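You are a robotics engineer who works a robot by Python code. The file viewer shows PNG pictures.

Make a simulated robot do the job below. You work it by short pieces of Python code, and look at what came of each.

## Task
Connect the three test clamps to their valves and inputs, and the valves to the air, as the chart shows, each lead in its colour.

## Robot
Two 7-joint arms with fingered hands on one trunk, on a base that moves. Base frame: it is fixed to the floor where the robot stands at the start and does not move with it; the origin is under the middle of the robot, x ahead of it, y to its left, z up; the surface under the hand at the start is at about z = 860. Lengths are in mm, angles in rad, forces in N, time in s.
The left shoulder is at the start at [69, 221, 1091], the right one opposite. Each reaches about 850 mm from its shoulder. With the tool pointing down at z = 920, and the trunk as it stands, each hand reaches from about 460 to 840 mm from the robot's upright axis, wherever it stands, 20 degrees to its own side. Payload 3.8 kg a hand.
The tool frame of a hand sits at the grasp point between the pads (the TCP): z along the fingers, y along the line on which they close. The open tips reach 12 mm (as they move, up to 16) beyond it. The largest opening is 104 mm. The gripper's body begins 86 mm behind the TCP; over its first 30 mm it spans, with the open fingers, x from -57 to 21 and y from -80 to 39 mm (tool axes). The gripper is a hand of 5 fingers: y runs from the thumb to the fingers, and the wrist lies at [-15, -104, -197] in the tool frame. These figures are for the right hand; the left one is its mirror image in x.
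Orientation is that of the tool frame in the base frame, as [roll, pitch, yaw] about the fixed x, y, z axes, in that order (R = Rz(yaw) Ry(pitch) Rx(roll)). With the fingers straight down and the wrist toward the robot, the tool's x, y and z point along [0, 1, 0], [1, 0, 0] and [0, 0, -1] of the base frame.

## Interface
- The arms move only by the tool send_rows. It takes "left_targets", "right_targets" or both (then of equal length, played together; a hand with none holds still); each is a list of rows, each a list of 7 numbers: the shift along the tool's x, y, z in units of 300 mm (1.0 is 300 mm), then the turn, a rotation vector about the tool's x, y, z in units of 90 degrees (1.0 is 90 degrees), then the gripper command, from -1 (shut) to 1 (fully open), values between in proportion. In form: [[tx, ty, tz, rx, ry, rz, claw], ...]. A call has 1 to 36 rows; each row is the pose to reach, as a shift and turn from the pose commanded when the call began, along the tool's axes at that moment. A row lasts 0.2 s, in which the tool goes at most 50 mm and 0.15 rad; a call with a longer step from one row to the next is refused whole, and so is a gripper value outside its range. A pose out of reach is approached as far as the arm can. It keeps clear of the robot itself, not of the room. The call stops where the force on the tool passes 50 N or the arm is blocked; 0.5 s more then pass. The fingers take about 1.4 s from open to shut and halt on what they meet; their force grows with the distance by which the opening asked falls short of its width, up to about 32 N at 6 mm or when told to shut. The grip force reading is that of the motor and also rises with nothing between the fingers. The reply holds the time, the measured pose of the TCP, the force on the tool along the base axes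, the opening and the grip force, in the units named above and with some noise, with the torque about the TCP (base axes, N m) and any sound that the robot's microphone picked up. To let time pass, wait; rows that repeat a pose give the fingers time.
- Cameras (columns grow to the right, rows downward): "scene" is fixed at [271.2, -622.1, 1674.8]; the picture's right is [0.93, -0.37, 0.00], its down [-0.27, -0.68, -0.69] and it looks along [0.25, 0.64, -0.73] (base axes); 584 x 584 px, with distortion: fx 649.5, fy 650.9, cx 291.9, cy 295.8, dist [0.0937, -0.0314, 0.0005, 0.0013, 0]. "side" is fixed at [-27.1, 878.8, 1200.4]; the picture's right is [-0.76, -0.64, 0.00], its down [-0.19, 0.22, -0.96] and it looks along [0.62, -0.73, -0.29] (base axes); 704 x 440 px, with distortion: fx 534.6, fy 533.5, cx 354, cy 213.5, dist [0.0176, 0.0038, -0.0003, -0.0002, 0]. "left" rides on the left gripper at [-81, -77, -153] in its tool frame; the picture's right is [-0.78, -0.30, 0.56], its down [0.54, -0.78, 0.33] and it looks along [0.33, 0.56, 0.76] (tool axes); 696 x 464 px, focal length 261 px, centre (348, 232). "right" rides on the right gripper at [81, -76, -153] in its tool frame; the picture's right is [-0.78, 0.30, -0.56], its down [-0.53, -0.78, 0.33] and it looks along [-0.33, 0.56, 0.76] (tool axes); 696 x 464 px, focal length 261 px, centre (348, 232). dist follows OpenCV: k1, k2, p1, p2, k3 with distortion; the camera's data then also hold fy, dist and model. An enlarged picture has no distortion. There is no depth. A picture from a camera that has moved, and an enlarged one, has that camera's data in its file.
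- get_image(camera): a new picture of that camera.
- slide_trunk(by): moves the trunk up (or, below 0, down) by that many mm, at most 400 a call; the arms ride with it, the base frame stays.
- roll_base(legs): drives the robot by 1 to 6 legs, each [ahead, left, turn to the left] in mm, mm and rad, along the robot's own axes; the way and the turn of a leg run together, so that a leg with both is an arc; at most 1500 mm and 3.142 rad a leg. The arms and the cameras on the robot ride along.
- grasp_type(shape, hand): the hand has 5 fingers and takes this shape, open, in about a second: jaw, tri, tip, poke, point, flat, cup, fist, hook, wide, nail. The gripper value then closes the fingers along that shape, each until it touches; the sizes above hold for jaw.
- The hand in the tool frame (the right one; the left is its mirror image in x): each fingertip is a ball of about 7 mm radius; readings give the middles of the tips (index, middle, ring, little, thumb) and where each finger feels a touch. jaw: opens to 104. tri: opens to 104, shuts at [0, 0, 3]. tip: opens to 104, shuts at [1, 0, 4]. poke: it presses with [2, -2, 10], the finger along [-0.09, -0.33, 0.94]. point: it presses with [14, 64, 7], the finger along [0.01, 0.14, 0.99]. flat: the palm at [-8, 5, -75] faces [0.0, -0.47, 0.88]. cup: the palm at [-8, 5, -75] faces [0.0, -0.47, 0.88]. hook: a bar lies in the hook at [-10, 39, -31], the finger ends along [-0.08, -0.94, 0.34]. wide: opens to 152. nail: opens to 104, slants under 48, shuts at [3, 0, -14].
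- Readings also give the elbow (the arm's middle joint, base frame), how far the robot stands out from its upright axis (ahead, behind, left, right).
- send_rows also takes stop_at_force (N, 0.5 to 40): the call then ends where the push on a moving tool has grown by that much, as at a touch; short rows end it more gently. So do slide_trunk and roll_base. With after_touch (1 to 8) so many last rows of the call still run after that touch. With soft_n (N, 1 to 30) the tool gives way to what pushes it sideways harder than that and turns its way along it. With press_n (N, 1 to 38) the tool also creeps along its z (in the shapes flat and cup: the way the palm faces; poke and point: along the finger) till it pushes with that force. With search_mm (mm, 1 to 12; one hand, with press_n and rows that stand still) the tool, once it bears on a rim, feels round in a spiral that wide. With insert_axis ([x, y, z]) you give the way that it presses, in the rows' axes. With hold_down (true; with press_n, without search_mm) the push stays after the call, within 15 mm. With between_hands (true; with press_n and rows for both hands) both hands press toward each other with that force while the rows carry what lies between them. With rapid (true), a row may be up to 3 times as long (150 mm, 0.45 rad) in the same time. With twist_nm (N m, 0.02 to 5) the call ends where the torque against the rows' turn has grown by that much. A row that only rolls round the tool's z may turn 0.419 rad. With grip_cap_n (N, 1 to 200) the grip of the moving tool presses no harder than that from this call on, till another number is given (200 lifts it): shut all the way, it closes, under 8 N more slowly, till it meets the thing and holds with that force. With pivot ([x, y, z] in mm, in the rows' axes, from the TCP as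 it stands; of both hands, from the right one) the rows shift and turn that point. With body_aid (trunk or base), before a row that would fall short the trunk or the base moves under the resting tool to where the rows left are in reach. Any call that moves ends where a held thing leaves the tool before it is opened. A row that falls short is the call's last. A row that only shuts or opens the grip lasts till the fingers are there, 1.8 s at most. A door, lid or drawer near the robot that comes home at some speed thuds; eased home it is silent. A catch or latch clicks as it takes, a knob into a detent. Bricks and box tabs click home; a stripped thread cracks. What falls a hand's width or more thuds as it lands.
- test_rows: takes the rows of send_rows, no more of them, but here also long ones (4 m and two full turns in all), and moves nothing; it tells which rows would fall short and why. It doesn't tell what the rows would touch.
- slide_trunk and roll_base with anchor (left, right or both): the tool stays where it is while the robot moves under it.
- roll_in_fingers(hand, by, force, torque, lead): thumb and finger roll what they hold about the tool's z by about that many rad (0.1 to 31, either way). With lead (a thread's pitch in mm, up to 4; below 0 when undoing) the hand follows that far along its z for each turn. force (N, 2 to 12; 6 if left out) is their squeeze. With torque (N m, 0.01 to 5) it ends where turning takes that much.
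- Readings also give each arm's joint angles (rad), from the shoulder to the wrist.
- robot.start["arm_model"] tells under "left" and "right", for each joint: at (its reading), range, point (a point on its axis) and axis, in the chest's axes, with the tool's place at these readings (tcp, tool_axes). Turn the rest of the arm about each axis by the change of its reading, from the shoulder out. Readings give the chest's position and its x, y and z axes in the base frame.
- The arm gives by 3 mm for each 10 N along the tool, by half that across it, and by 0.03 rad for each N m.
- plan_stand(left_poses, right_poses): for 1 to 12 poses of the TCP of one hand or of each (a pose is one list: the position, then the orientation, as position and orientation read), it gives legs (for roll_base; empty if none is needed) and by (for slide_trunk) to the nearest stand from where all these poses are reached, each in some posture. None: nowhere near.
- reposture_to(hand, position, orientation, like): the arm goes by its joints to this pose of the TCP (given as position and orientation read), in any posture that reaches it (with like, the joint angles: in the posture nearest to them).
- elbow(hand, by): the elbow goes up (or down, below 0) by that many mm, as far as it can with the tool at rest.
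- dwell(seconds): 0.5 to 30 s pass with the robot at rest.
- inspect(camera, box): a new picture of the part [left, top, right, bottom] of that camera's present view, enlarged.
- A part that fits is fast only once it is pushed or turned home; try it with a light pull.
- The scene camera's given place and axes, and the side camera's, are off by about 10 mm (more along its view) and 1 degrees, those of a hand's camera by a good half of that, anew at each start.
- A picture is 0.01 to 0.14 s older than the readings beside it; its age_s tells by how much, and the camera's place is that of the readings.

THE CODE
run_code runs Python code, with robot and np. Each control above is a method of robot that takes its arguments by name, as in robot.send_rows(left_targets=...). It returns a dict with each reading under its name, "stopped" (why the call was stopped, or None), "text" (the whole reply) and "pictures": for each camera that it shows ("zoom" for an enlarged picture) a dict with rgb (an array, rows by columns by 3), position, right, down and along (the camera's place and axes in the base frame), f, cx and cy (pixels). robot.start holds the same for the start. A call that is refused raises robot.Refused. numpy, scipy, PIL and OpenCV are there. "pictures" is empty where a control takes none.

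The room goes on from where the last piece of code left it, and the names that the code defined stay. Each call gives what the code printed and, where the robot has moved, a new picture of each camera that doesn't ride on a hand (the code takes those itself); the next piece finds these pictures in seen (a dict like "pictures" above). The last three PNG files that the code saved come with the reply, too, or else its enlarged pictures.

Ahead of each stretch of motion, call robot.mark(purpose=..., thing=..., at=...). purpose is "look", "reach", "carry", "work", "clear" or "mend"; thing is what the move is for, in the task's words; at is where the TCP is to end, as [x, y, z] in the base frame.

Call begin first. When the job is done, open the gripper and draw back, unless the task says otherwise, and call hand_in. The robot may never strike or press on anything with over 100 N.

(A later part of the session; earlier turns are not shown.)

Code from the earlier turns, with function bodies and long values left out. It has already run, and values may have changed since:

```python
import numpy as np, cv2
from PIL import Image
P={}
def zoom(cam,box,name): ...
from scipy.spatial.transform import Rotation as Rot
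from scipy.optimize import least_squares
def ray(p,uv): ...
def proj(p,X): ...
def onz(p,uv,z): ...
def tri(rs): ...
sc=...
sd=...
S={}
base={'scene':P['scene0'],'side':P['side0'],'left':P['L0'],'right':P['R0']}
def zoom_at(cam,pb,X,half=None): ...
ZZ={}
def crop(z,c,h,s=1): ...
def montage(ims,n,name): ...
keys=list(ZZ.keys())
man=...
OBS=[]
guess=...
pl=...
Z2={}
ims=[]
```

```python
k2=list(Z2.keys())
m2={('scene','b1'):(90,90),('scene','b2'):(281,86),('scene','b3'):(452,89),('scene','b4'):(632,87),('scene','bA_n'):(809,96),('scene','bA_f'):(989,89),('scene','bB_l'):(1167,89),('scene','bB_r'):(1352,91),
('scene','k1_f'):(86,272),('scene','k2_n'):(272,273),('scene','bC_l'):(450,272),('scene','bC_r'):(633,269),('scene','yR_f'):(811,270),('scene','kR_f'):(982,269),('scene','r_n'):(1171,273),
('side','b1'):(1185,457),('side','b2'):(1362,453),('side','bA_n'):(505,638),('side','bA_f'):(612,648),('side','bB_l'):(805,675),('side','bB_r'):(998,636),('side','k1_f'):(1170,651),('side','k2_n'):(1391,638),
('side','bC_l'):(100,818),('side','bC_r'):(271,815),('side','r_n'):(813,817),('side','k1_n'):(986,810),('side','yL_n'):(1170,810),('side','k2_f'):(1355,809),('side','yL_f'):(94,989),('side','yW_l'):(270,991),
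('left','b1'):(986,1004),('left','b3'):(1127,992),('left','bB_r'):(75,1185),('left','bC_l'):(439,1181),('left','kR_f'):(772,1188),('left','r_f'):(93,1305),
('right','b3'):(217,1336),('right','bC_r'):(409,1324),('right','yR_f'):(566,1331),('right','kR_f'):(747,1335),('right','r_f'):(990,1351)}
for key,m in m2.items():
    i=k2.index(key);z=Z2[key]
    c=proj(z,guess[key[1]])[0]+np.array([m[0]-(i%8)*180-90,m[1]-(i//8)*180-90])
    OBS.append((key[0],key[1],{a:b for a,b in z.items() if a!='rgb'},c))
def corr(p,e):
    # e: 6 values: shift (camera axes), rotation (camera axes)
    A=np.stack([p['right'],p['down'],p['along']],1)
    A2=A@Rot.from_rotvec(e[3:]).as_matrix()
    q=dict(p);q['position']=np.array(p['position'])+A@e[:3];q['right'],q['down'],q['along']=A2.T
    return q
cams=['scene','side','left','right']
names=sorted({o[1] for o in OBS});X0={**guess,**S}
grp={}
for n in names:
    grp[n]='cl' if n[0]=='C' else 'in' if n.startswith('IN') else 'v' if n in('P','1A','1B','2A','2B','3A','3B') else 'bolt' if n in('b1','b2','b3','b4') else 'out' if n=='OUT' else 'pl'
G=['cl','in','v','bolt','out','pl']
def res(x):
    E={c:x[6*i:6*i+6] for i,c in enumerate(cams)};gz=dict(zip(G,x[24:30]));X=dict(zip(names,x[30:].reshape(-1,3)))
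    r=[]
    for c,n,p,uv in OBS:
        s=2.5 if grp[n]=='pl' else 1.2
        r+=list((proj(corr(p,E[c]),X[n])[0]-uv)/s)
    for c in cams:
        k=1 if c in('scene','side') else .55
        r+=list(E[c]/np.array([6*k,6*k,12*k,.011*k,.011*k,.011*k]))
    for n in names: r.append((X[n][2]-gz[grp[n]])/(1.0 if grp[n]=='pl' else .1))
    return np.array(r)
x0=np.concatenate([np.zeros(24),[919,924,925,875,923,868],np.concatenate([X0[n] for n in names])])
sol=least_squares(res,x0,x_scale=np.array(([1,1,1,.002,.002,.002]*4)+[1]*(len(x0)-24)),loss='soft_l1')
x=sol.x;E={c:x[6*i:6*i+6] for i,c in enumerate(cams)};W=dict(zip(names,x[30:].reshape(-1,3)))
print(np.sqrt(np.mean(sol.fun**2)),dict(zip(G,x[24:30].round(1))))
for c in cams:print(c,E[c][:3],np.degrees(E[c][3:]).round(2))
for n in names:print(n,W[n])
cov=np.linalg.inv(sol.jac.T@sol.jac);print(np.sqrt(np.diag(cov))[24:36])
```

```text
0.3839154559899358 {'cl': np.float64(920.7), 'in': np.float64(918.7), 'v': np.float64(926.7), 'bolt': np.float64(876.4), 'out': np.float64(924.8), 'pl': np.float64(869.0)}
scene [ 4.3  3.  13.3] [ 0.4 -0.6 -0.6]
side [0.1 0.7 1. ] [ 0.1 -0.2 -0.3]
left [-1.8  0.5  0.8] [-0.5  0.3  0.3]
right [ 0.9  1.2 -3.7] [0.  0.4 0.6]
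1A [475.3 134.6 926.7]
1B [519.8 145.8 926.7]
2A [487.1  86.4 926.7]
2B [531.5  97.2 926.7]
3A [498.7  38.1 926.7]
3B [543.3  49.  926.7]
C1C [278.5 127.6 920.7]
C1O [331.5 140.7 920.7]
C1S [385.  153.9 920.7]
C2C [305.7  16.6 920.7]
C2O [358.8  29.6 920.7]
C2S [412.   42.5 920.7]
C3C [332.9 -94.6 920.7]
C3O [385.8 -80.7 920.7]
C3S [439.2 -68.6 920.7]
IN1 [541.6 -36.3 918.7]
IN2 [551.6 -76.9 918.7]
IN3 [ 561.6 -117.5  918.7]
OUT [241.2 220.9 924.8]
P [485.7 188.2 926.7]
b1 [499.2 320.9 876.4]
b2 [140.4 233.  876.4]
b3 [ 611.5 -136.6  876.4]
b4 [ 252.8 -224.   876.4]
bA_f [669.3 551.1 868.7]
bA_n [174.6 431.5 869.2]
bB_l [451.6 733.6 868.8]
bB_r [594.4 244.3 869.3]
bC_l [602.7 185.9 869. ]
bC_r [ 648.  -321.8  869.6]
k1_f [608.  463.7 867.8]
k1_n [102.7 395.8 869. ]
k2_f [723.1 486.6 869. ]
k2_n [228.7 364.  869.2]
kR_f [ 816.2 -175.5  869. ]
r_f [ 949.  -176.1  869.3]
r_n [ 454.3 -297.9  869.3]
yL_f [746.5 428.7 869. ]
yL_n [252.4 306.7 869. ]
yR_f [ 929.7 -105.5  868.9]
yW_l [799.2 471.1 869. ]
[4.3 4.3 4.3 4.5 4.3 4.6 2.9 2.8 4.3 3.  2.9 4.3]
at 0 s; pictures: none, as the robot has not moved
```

```python
def C(p,cam): return corr(p,E[cam])
TH=np.arctan2(*(W['b1']-W['b2']+W['b3']-W['b4'])[1::-1]);PC=np.mean([W['b%d'%i] for i in(1,2,3,4)],0);PC[2]=0
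RT=Rot.from_euler('z',TH).as_matrix()
def T2B(p): return np.asarray(p,float)@RT.T+PC
def B2T(p): return (np.asarray(p,float)-PC)@RT
print(np.degrees(TH),PC)
for n in names:print(n,B2T(W[n]))
def topview(p,z=864,ur=(-320,620),vr=(-700,760),s=1.0):
    vs=np.arange(vr[1],vr[0],-1/s);us=np.arange(ur[1],ur[0],-1/s)
    V,U=np.meshgrid(vs,us);X=T2B(np.stack([U.ravel(),V.ravel(),np.full(U.size,z)],1))
    c=X-p['position'];c=np.stack([c@p['right'],c@p['down'],c@p['along']],1)
    x,y=c[:,0]/c[:,2],c[:,1]/c[:,2];r2=x*x+y*y
    if p.get('dist') is not None:
        k1,k2_,p1,p2,k3=p['dist'];f=1+k1*r2+k2_*r2*r2
        x,y=x*f+2*p1*x*y+p2*(r2+2*x*x),y*f+p1*(r2+2*y*y)+2*p2*x*y
    u=p['cx']+p['f']*x;v=p['cy']+p.get('fy',p['f'])*y
    bad=(c[:,2]<=0)|((r2>1.5)&(p.get('dist') is not None));u[bad]=-10
    return cv2.remap(p['rgb'],u.reshape(U.shape).astype('f4'),v.reshape(U.shape).astype('f4'),cv2.INTER_CUBIC)
def grid(im,ur=(-320,620),vr=(-700,760),s=1.0,st=100):
    im=im.copy()
    for u in range(int(np.ceil(ur[0]/st))*st,int(ur[1]),st):
        y=int((ur[1]-u)*s);cv2.putText(im,str(u),(0,y),0,.4,(255,0,255),1)
        for v in range(int(np.ceil(vr[0]/st))*st,int(vr[1]),st):
            cv2.drawMarker(im,(int((vr[1]-v)*s),y),(255,0,255),cv2.MARKER_CROSS,6,1)
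    for v in range(int(np.ceil(vr[0]/st))*st,int(vr[1]),st): cv2.putText(im,str(v),(int((vr[1]-v)*s)-12,12),0,.4,(255,0,255),1)
    return im
Image.fromarray(grid(topview(C(P['scene0'],'scene')))).save('t1.png')
Image.fromarray(grid(topview(C(P['side0'],'side')))).save('t2.png')
Image.fromarray(grid(topview(C(P['R0'],'right')))).save('t3.png')
```

```text
13.72528591598587 [376.   48.3   0. ]
1A [117.   60.2 926.7]
1B [162.8  60.6 926.7]
2A [116.9  10.6 926.7]
2B [162.7  10.6 926.7]
3A [116.8 -39.1 926.7]
3B [162.7 -39.1 926.7]
C1C [-75.9 100.1 920.7]
C1O [-21.3 100.2 920.7]
C1S [ 33.9 100.4 920.7]
C2C [-75.8 -14.2 920.7]
C2O [-21.1 -14.1 920.7]
C2S [ 33.6 -14.3 920.7]
C3C [ -75.7 -128.6  920.7]
C3O [ -21.  -127.8  920.7]
C3S [  33.7 -128.6  920.7]
IN1 [ 140.8 -121.5  918.7]
IN2 [ 140.9 -163.3  918.7]
IN3 [ 141.  -205.1  918.7]
OUT [-90.  199.6 924.8]
P [139.8 109.9 926.7]
b1 [184.4 235.5 876.4]
b2 [-185.   235.3  876.4]
b3 [ 184.9 -235.5  876.4]
b4 [-184.3 -235.3  876.4]
bA_f [404.2 418.8 868.7]
bA_n [-104.7  420.   869.2]
bB_l [236.  647.7 868.8]
bB_r [258.7 138.6 869.3]
bC_l [252.9  79.8 869. ]
bC_r [ 176.4 -424.1  869.6]
k1_f [324.  348.5 867.8]
k1_n [-183.1  402.4  869. ]
k2_f [441.2 343.4 869. ]
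k2_n [-68.2 341.6 869.2]
kR_f [ 374.6 -321.9  869. ]
r_f [ 503.4 -354.   869.3]
r_n [  -6.1 -355.   869.3]
yL_f [450.2 281.6 869. ]
yL_n [-58.7 280.3 869. ]
yR_f [ 501.4 -280.9  868.9]
yW_l [511.5 310.3 869. ]
at 0 s; pictures: t1.png, t2.png, t3.png
```

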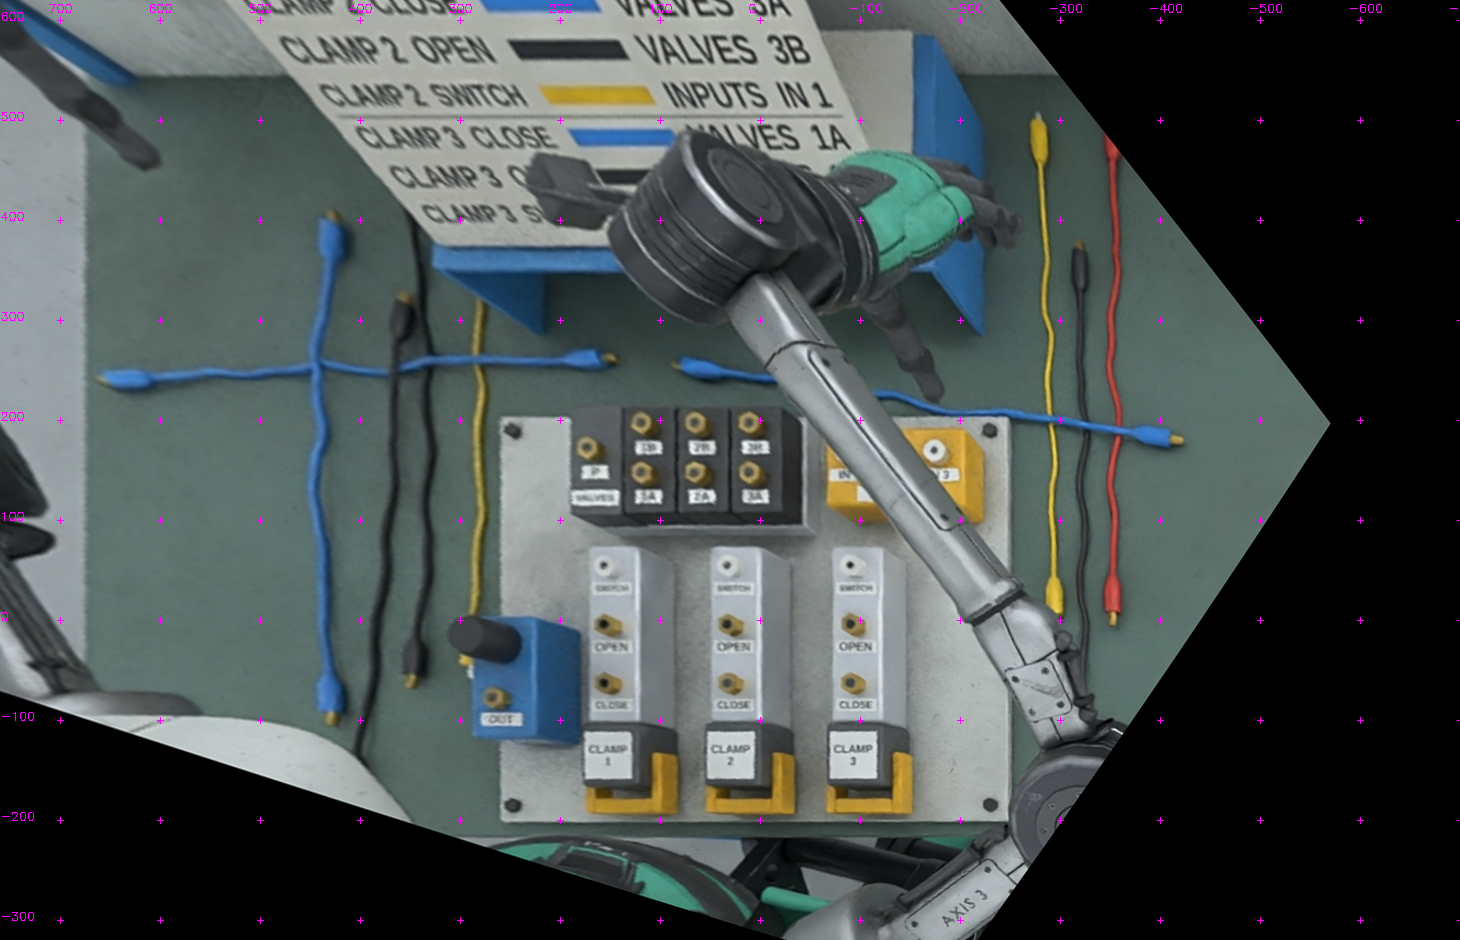

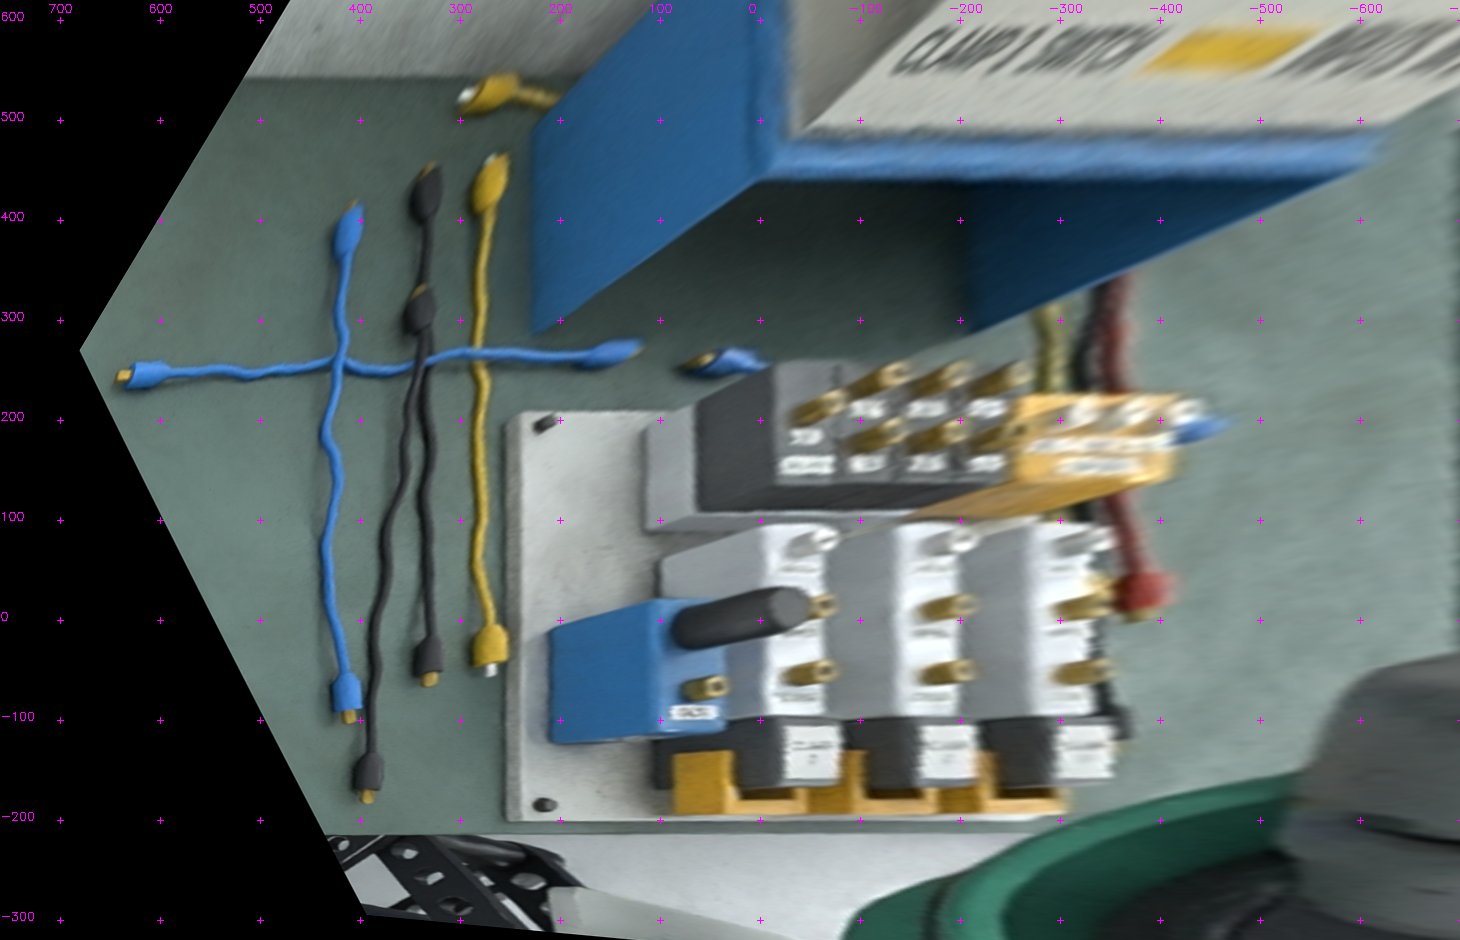

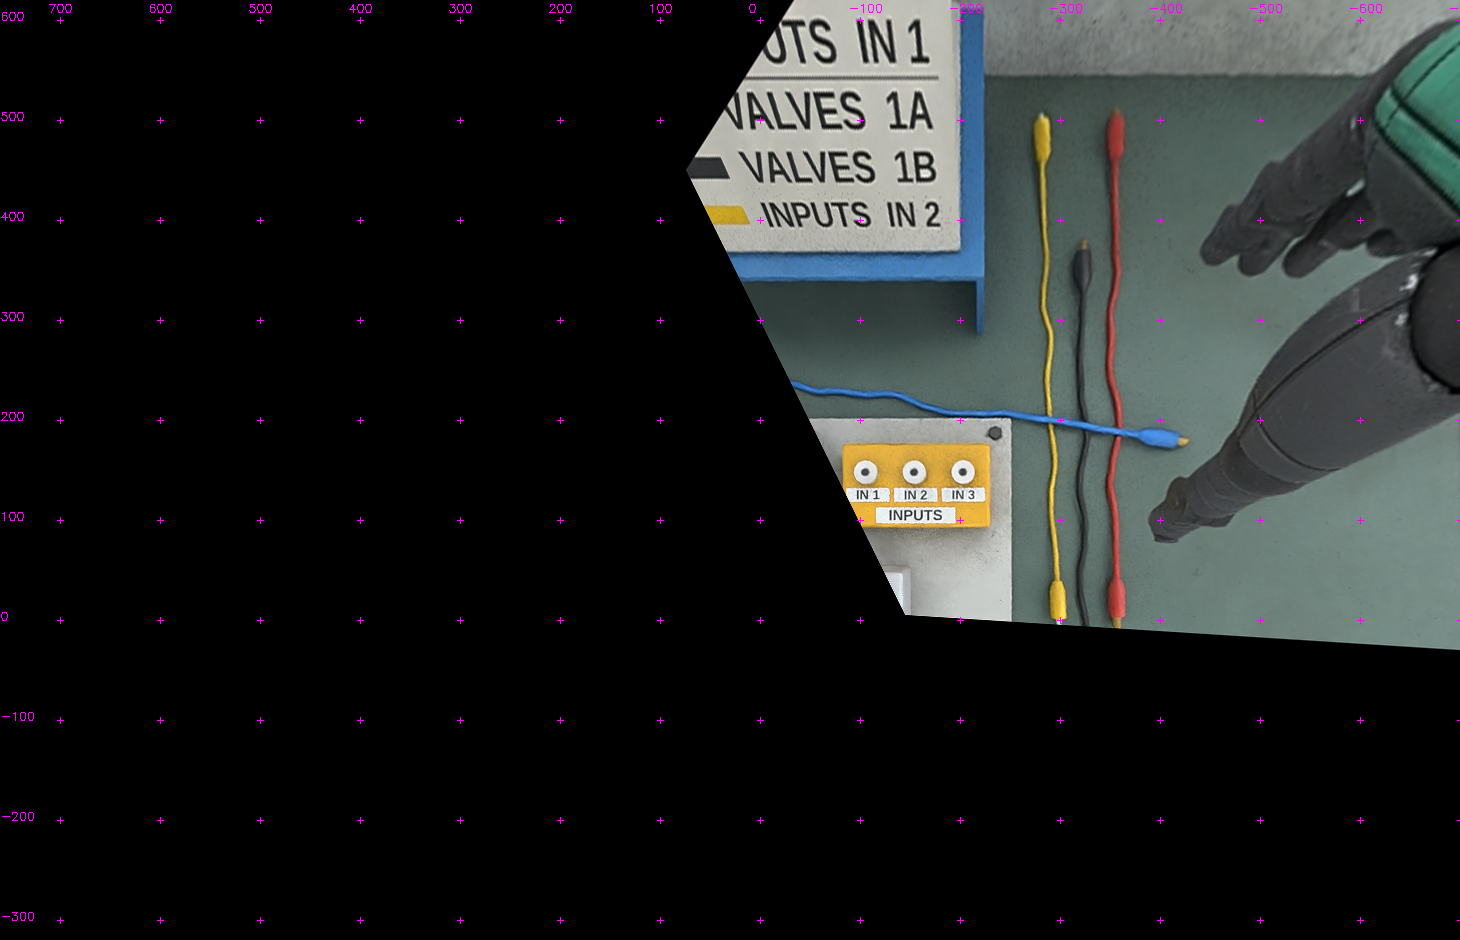

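```python
def onplaneT(p,uv,ax,val):
    o,d=ray(p,uv);o=B2T(o);d=d@RT;return o+d*(val-o[ax])/d[ax]
sa=C(P['sd_a'],'side');zc=C(P['z'] if 'z' in P else P['sd_a'],'side')
print('stand',onplaneT(sa,(417,220),2,860),onplaneT(sa,(190,180),2,860),onplaneT(sa,(414,100),1,224),onplaneT(sa,(181,64),1,224))
s0=C(P['side0'],'side');c0=C(P['scene0'],'scene')
for a,b in(((187,42),(359,4)),((270,208),(285,164))):
    X,e=tri([ray(s0,a),ray(c0,b)]);print('chart',B2T(X),e)
print('chart tr',onplaneT(c0,(565,116),1,-210))
X,e=tri([ray(C(P['sc_b'],'scene'),(185,89)),ray(C(P['sd_b'],'side'),(352,201))]);print('knob',B2T(X),e)
X,e=tri([ray(C(P['sc_b'],'scene'),(122,238)),ray(C(P['sd_b'],'side'),(556,222))]);print('clamp head',B2T(X),e)
pb=T2B([-80,420,869]);z1=zoom_at('side',P['side0'],pb);z1c=C(z1,'side')
im=topview(z1c,869,(-115,-35),(385,455),8)
z2=zoom_at('scene',P['scene0'],T2B([20,-355,869]));im2=topview(C(z2,'scene'),869,(-15,65),(-390,-320),8)
z3=zoom_at('right',P['R0'],T2B([20,-300,869]));im3=topview(C(z3,'right'),869,(-15,65),(-335,-265),8)
montage([grid(im,(-115,-35),(385,455),8,10),grid(im2,(-15,65),(-390,-320),8,10),grid(im3,(-15,65),(-335,-265),8,10)],3,'m.png')
Image.fromarray(z1['rgb']).save('z1.png')
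```

```text
stand [289.6 216.8 860. ] [490.2 229.4 860. ] [283.1 224.  951.6] [493.8 224.  950.5]
chart [ 453.6  210.9 1213. ] [1.082705483511292, 1.0827054835115633]
chart [305.9 213.6 957.8] [2.9370346134486405, 2.937034613448635]
chart tr [ 446.5 -210.  1217.2]
knob [-36.9 198.4 945.4] [0.27345511693439783, 0.27345511693444435]
clamp head [-141.7   97.9  916.8] [1.4664188293993312, 1.4664188293993008]
at 0 s; pictures: m.png, z1.png
```

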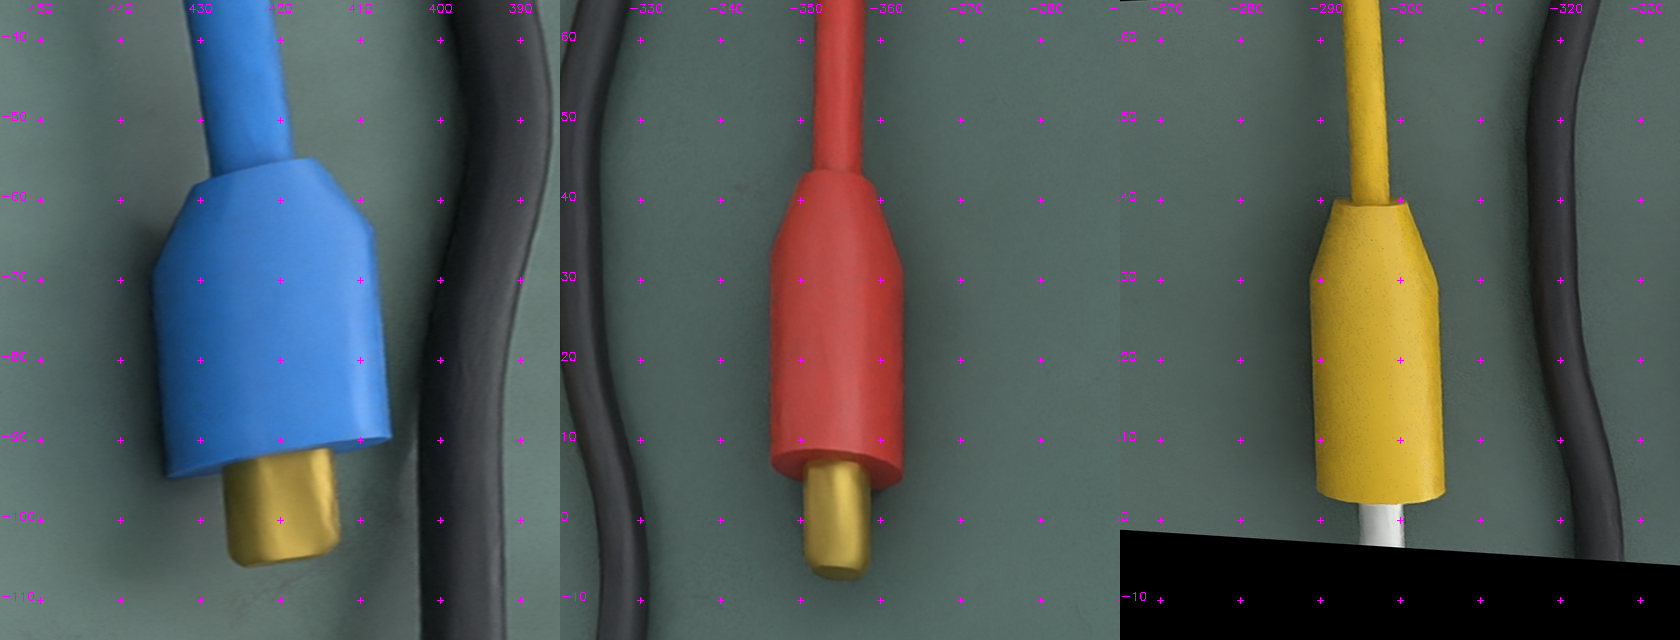

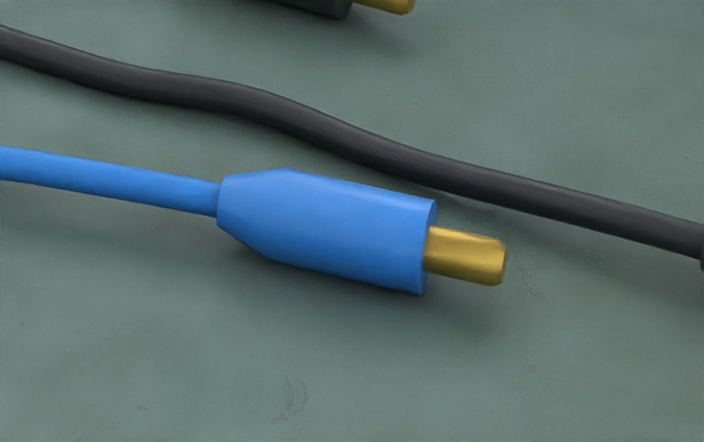

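```python
robot.mark(purpose='reach',thing='blue lead',at=[200,437,880])
r=robot.grasp_type(shape='tip',hand='left');print(r['text'])
ST=r
L=robot.get_image(camera='left');Image.fromarray(L['pictures']['left']['rgb']).resize((1392,928),Image.LANCZOS).save('left.png')
zoom('scene',[200,0,360,110],'h1');zoom('side',[280,0,420,90],'h2')
```

```text
time: 0.9
left_position: [570.5, 174.7, 1205.6]
left_orientation: [-3.14, -0.001, 1.575]
left_ft_force: [-0.3, 0.5, 0.6]
left_ft_torque: [0.01, 0.01, 0.01]
left_width: 103.4
left_grip_force: 0.0
left_shape: tip
left_fingertips: [[0.0, 58.3, 3.6], [9.3, -3.8, -41.8], [24.7, -7.7, -50.1], [34.9, -9.1, -55.4], [-0.1, -58.9, 2.2]]
left_joint angles: [2.002, 0.572, -0.901, 1.433, 1.136, -1.92, 0.663]
left_elbow: [316.1, 362.7, 1164.3]
right_position: [602.0, -221.3, 1086.3]
right_orientation: [-3.139, 0.002, 1.571]
right_ft_force: [-0.5, 0.1, 0.3]
right_ft_torque: [0.02, 0.03, -0.01]
right_width: 103.5
right_grip_force: 0.0
right_shape: jaw
right_fingertips: [[6.1, 58.2, 3.0], [-10.9, 58.9, 4.4], [-27.7, 58.8, 0.3], [-43.1, 57.3, -19.2], [-0.2, -59.0, 2.1]]
right_joint angles: [1.894, 0.86, -1.164, 1.627, -1.906, 1.58, -2.447]
right_elbow: [278.9, -424.1, 1127.5]
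trunk travel left (down, up): [-175.0, 281.0]
robot x, y, heading: [0.1, 1.4, 0.003]
stands out: [678.0, 316.0, 440.0, 501.0]
chest position: [29.8, 0.3, 1098.7]
chest axes: [[0.9785, 0.0, -0.2062], [0.0, 1.0, 0.0], [0.2062, 0.0, 0.9785]]
h1 (584, 584, 3) 2390.4 335.5 1076.2
h2 (442, 704, 3) 2633.4 371.4 1050.2
at 1 s; pictures: scene, side, left.png, h1.png, h2.png
```

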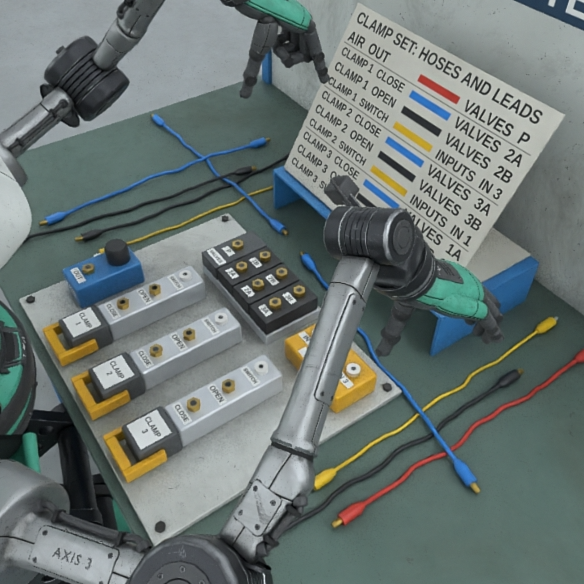

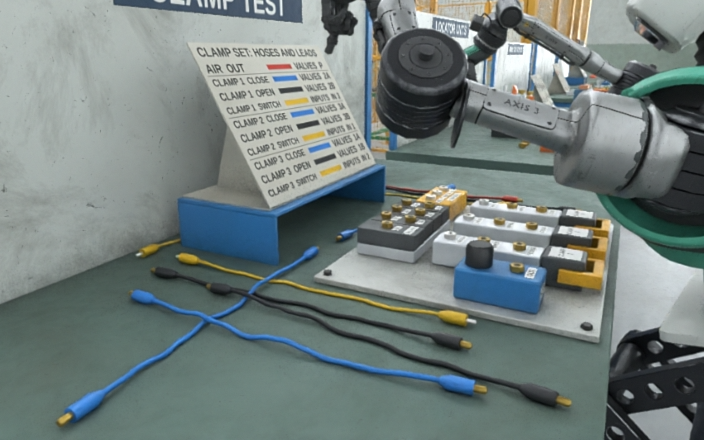

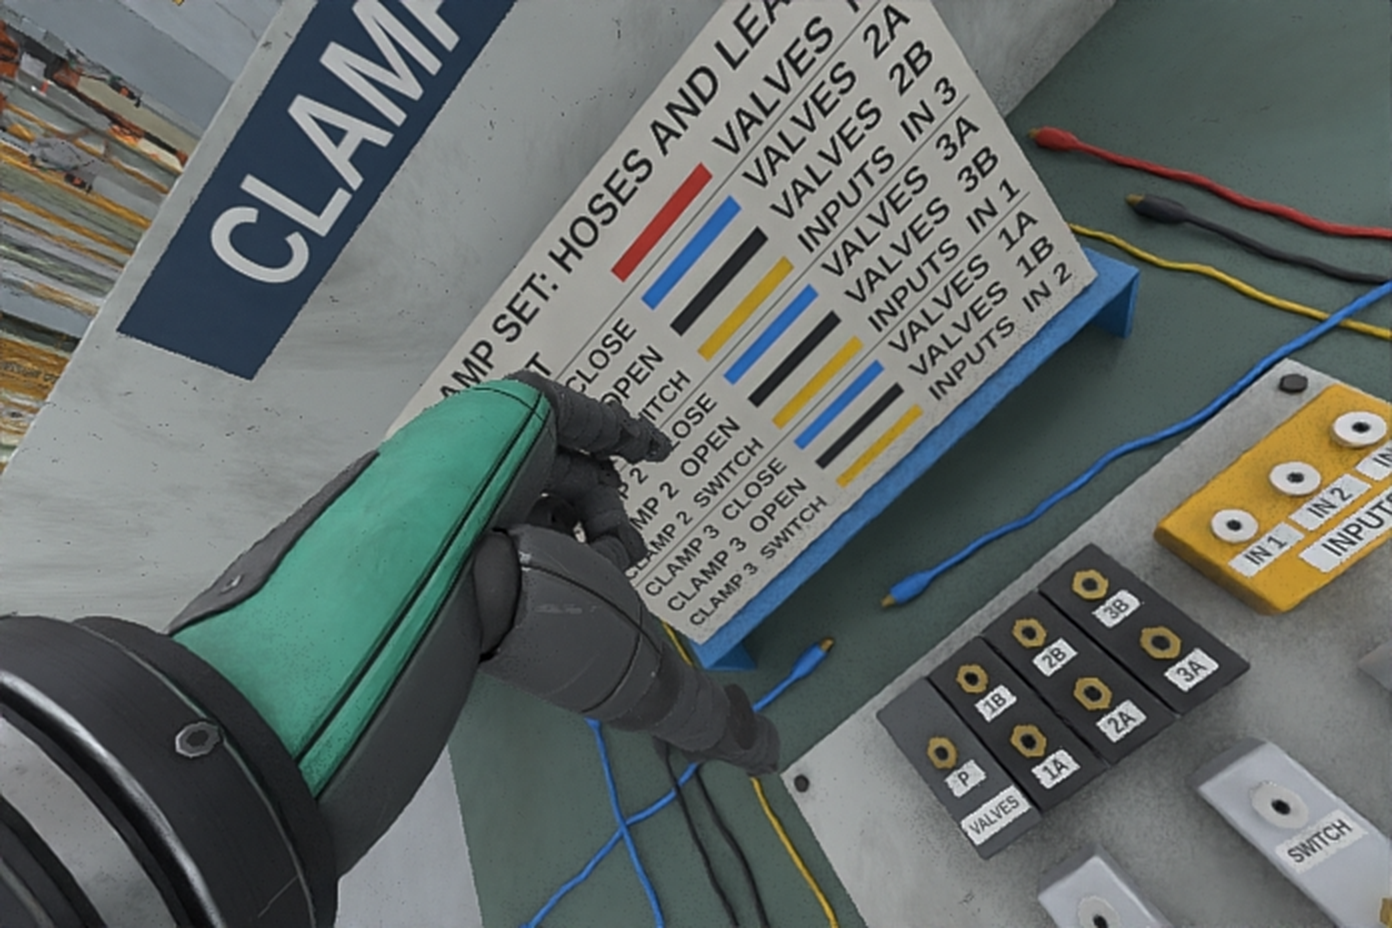

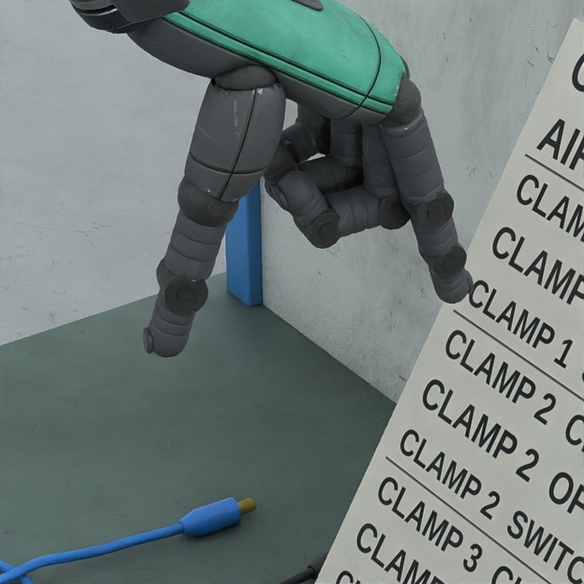

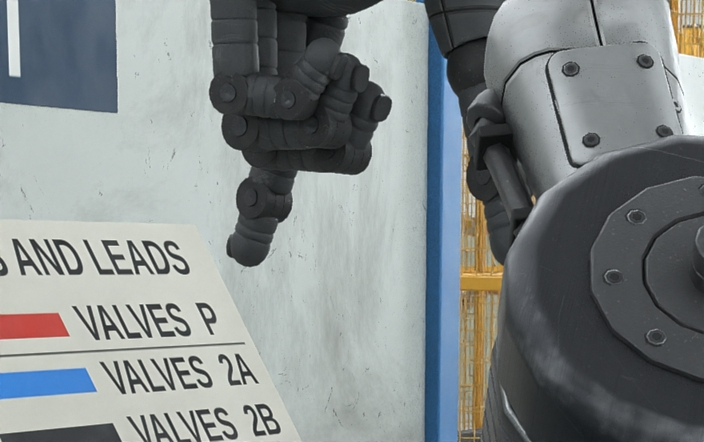

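```python
def RM(o): return Rot.from_euler('xyz',o).as_matrix()
pl_,Rl_=np.array(ST['left_position']),RM(ST['left_orientation'])
def toTool(X,p,R): return (X-p)@R
h2=C(P['h2'],'side');h1=C(P['h1'],'scene')
def onx(p,uv,xv):
    o,d=ray(p,uv);o=toTool(o,pl_,Rl_);d=d@Rl_;return o+d*(xv-o[0])/d[0]
for n,uv,xv in(('litPIP',(227,92),52),('litDIP',(288,98),48),('ringPIP',(236,128),36),('ringDIP',(310,127),34),('midPIP',(255,152),18),('midDIP',(348,156),18),('idxDIP',(251,197),4),('idxtip',(246,248),0)):
    print(n,onx(h2,uv,xv))
for n,uv,xv in(('idxtip',(454,287),0),('idxDIP',(452,260),-8),('idxPIP',(440,208),-10),('idxMCP',(405,100),-10),('midPIP',(395,213),4),('midDIP',(325,231),3),('thtip',(167,340),0),('thIP',(184,295),-9),('thMP',(208,200),-5),('thCMC',(243,95),-8)):
    print(n,onx(h1,uv,xv))
print(proj(h1,pl_+Rl_@[0,58.3,3.6]),proj(h1,pl_+Rl_@[0,-58.9,2.2]),proj(h2,pl_+Rl_@[0,58.3,3.6]))
z=zoom('scene',[300,160,510,370],'h3')
zoom('side',[300,0,704,260],'h4');zoom('scene',[0,0,330,260],'h5')
```

```text
litPIP [ 52.   18.4 -44.3]
litDIP [ 48.   -4.2 -41.9]
ringPIP [ 36.   29.5 -34.3]
ringDIP [ 34.   -1.1 -33.9]
midPIP [ 18.   37.7 -27.6]
midDIP [ 18.   -3.5 -25.5]
idxDIP [  4.   52.6 -13.7]
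idxtip [ 0.  58.8  3.1]
idxtip [ 0.  57.9  3.1]
idxDIP [ -8.   53.  -12.9]
idxPIP [-10.   46.4 -35.9]
idxMCP [-10.   31.2 -79.2]
midPIP [  4.   34.1 -29.6]
midDIP [  3.    5.4 -28. ]
thtip [  0.  -59.6   2.3]
thIP [ -9.  -54.8 -19.6]
thMP [ -5.  -42.8 -52.3]
thCMC [ -8.  -29.5 -89.8]
[[455.  288.1]] [[168.8 339.5]] [[247.  249.6]]
h3 (584, 584, 3) 1815.8 -20.8 377.3
h4 (442, 704, 3) 908.7 102.6 362.4
h5 (584, 584, 3) 1165.4 515.6 524.6
at 1 s; pictures: h3.png, h4.png, h5.png
```

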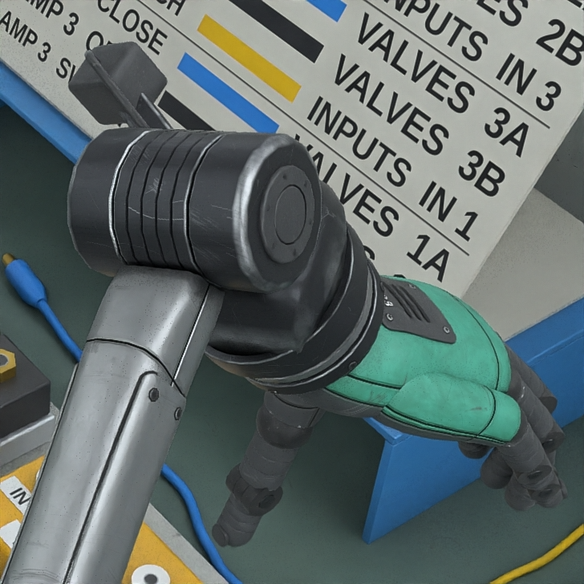

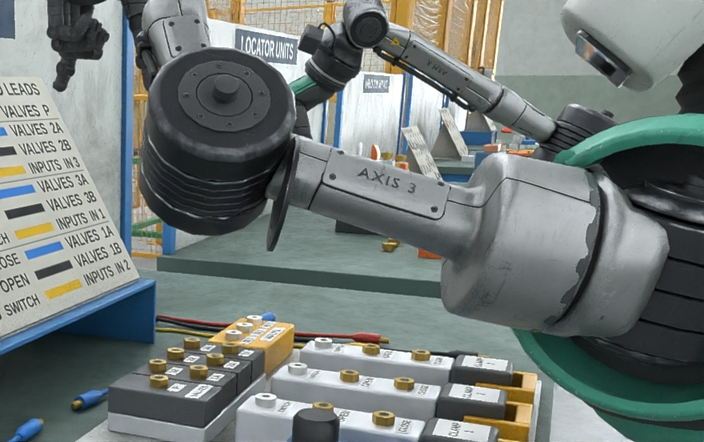

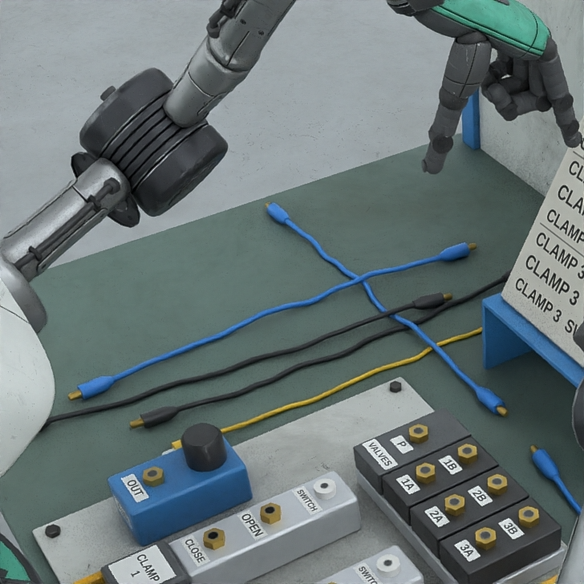

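```python
AM=robot.start['arm_model']
def rot(a,t):
    a=np.asarray(a,float);t=np.asarray(t,float)[...,None,None]
    K=np.array([[0,-a[2],a[1]],[a[2],0,-a[0]],[-a[1],a[0],0]])
    return np.eye(3)+np.sin(t)*K+(1-np.cos(t))*(K@K)
Z0={}
for h in('left','right'):
    m=AM[h];pts=np.array(m['point'],float);ax=np.array(m['axis'],float);ax/=np.linalg.norm(ax,axis=1)[:,None]
    tcp=np.array(m['tcp'],float);Rt=Rot.from_matrix(np.array(m['tool_axes']).T).as_matrix()
    for i in range(7):
        Rr=rot(ax[i],-m['at'][i])
        for j in range(i+1,7): pts[j]=pts[i]+Rr@(pts[j]-pts[i]);ax[j]=Rr@ax[j]
        tcp=pts[i]+Rr@(tcp-pts[i]);Rt=Rr@Rt
    Z0[h]=dict(p=pts,a=ax,tcp=tcp,R=Rt,lim=np.array(m['range']))
    print(h);print(pts);print(ax.round(3).tolist());print(tcp,Rt.round(3).tolist())
    print('wrist in tool',(pts[5]-tcp)@Rt,'j7',(ax[6]@Rt).round(3).tolist())
print(robot.test_rows(left_targets=[[0,0,0,0,0,0,1]])['text'])
```

```text
left
[[  39.6  152.1    0.2]
 [  39.6  221.1    0.2]
 [  39.6  221.1  -87.4]
 [  69.3  221.2 -291.8]
 [  39.8  221.1 -396.7]
 [  39.9  221.1 -619.8]
 [  39.9  221.1 -674.8]]
[[0.0, -1.0, 0.0], [1.0, 0.0, 0.0], [-0.0, 0.0, 1.0], [0.0, -1.0, 0.0], [-0.0, 0.0, 1.0], [0.0, -1.0, 0.0], [-0.0, 0.0, 1.0]]
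[   4.7  206.  -840.1] [[-0.0, 0.799, -0.602], [1.0, -0.0, -0.0], [-0.0, -0.602, -0.799]]
wrist in tool [  15.1 -104.4 -197.2] j7 [-0.0, -0.602, -0.799]
right
[[  39.6 -152.1    0.2]
 [  39.6 -221.1    0.2]
 [  39.7 -221.1  -87.4]
 [  69.4 -221.1 -291.8]
 [  39.8 -221.1 -396.7]
 [  39.9 -221.1 -619.7]
 [  39.9 -221.1 -674.7]]
[[0.0, -1.0, 0.0], [-1.0, 0.0, -0.0], [0.0, -0.0, -1.0], [-0.0, -1.0, 0.0], [0.0, -0.0, -1.0], [-0.0, -1.0, 0.0], [0.0, -0.0, -1.0]]
[   4.7 -206.1 -840.1] [[0.0, 0.799, -0.602], [1.0, -0.0, -0.0], [-0.0, -0.602, -0.799]]
wrist in tool [ -15.  -104.5 -197.2] j7 [0.0, 0.602, 0.799]
every row is in reach
left fingertips at the last pose, as now bent (base frame): [[628.0, 174.0, 1204.0], [566.0, 183.0, 1250.0], [562.0, 199.0, 1258.0], [561.0, 210.0, 1264.0], [511.0, 174.0, 1206.0]]
at 1 s; pictures: scene, side
```

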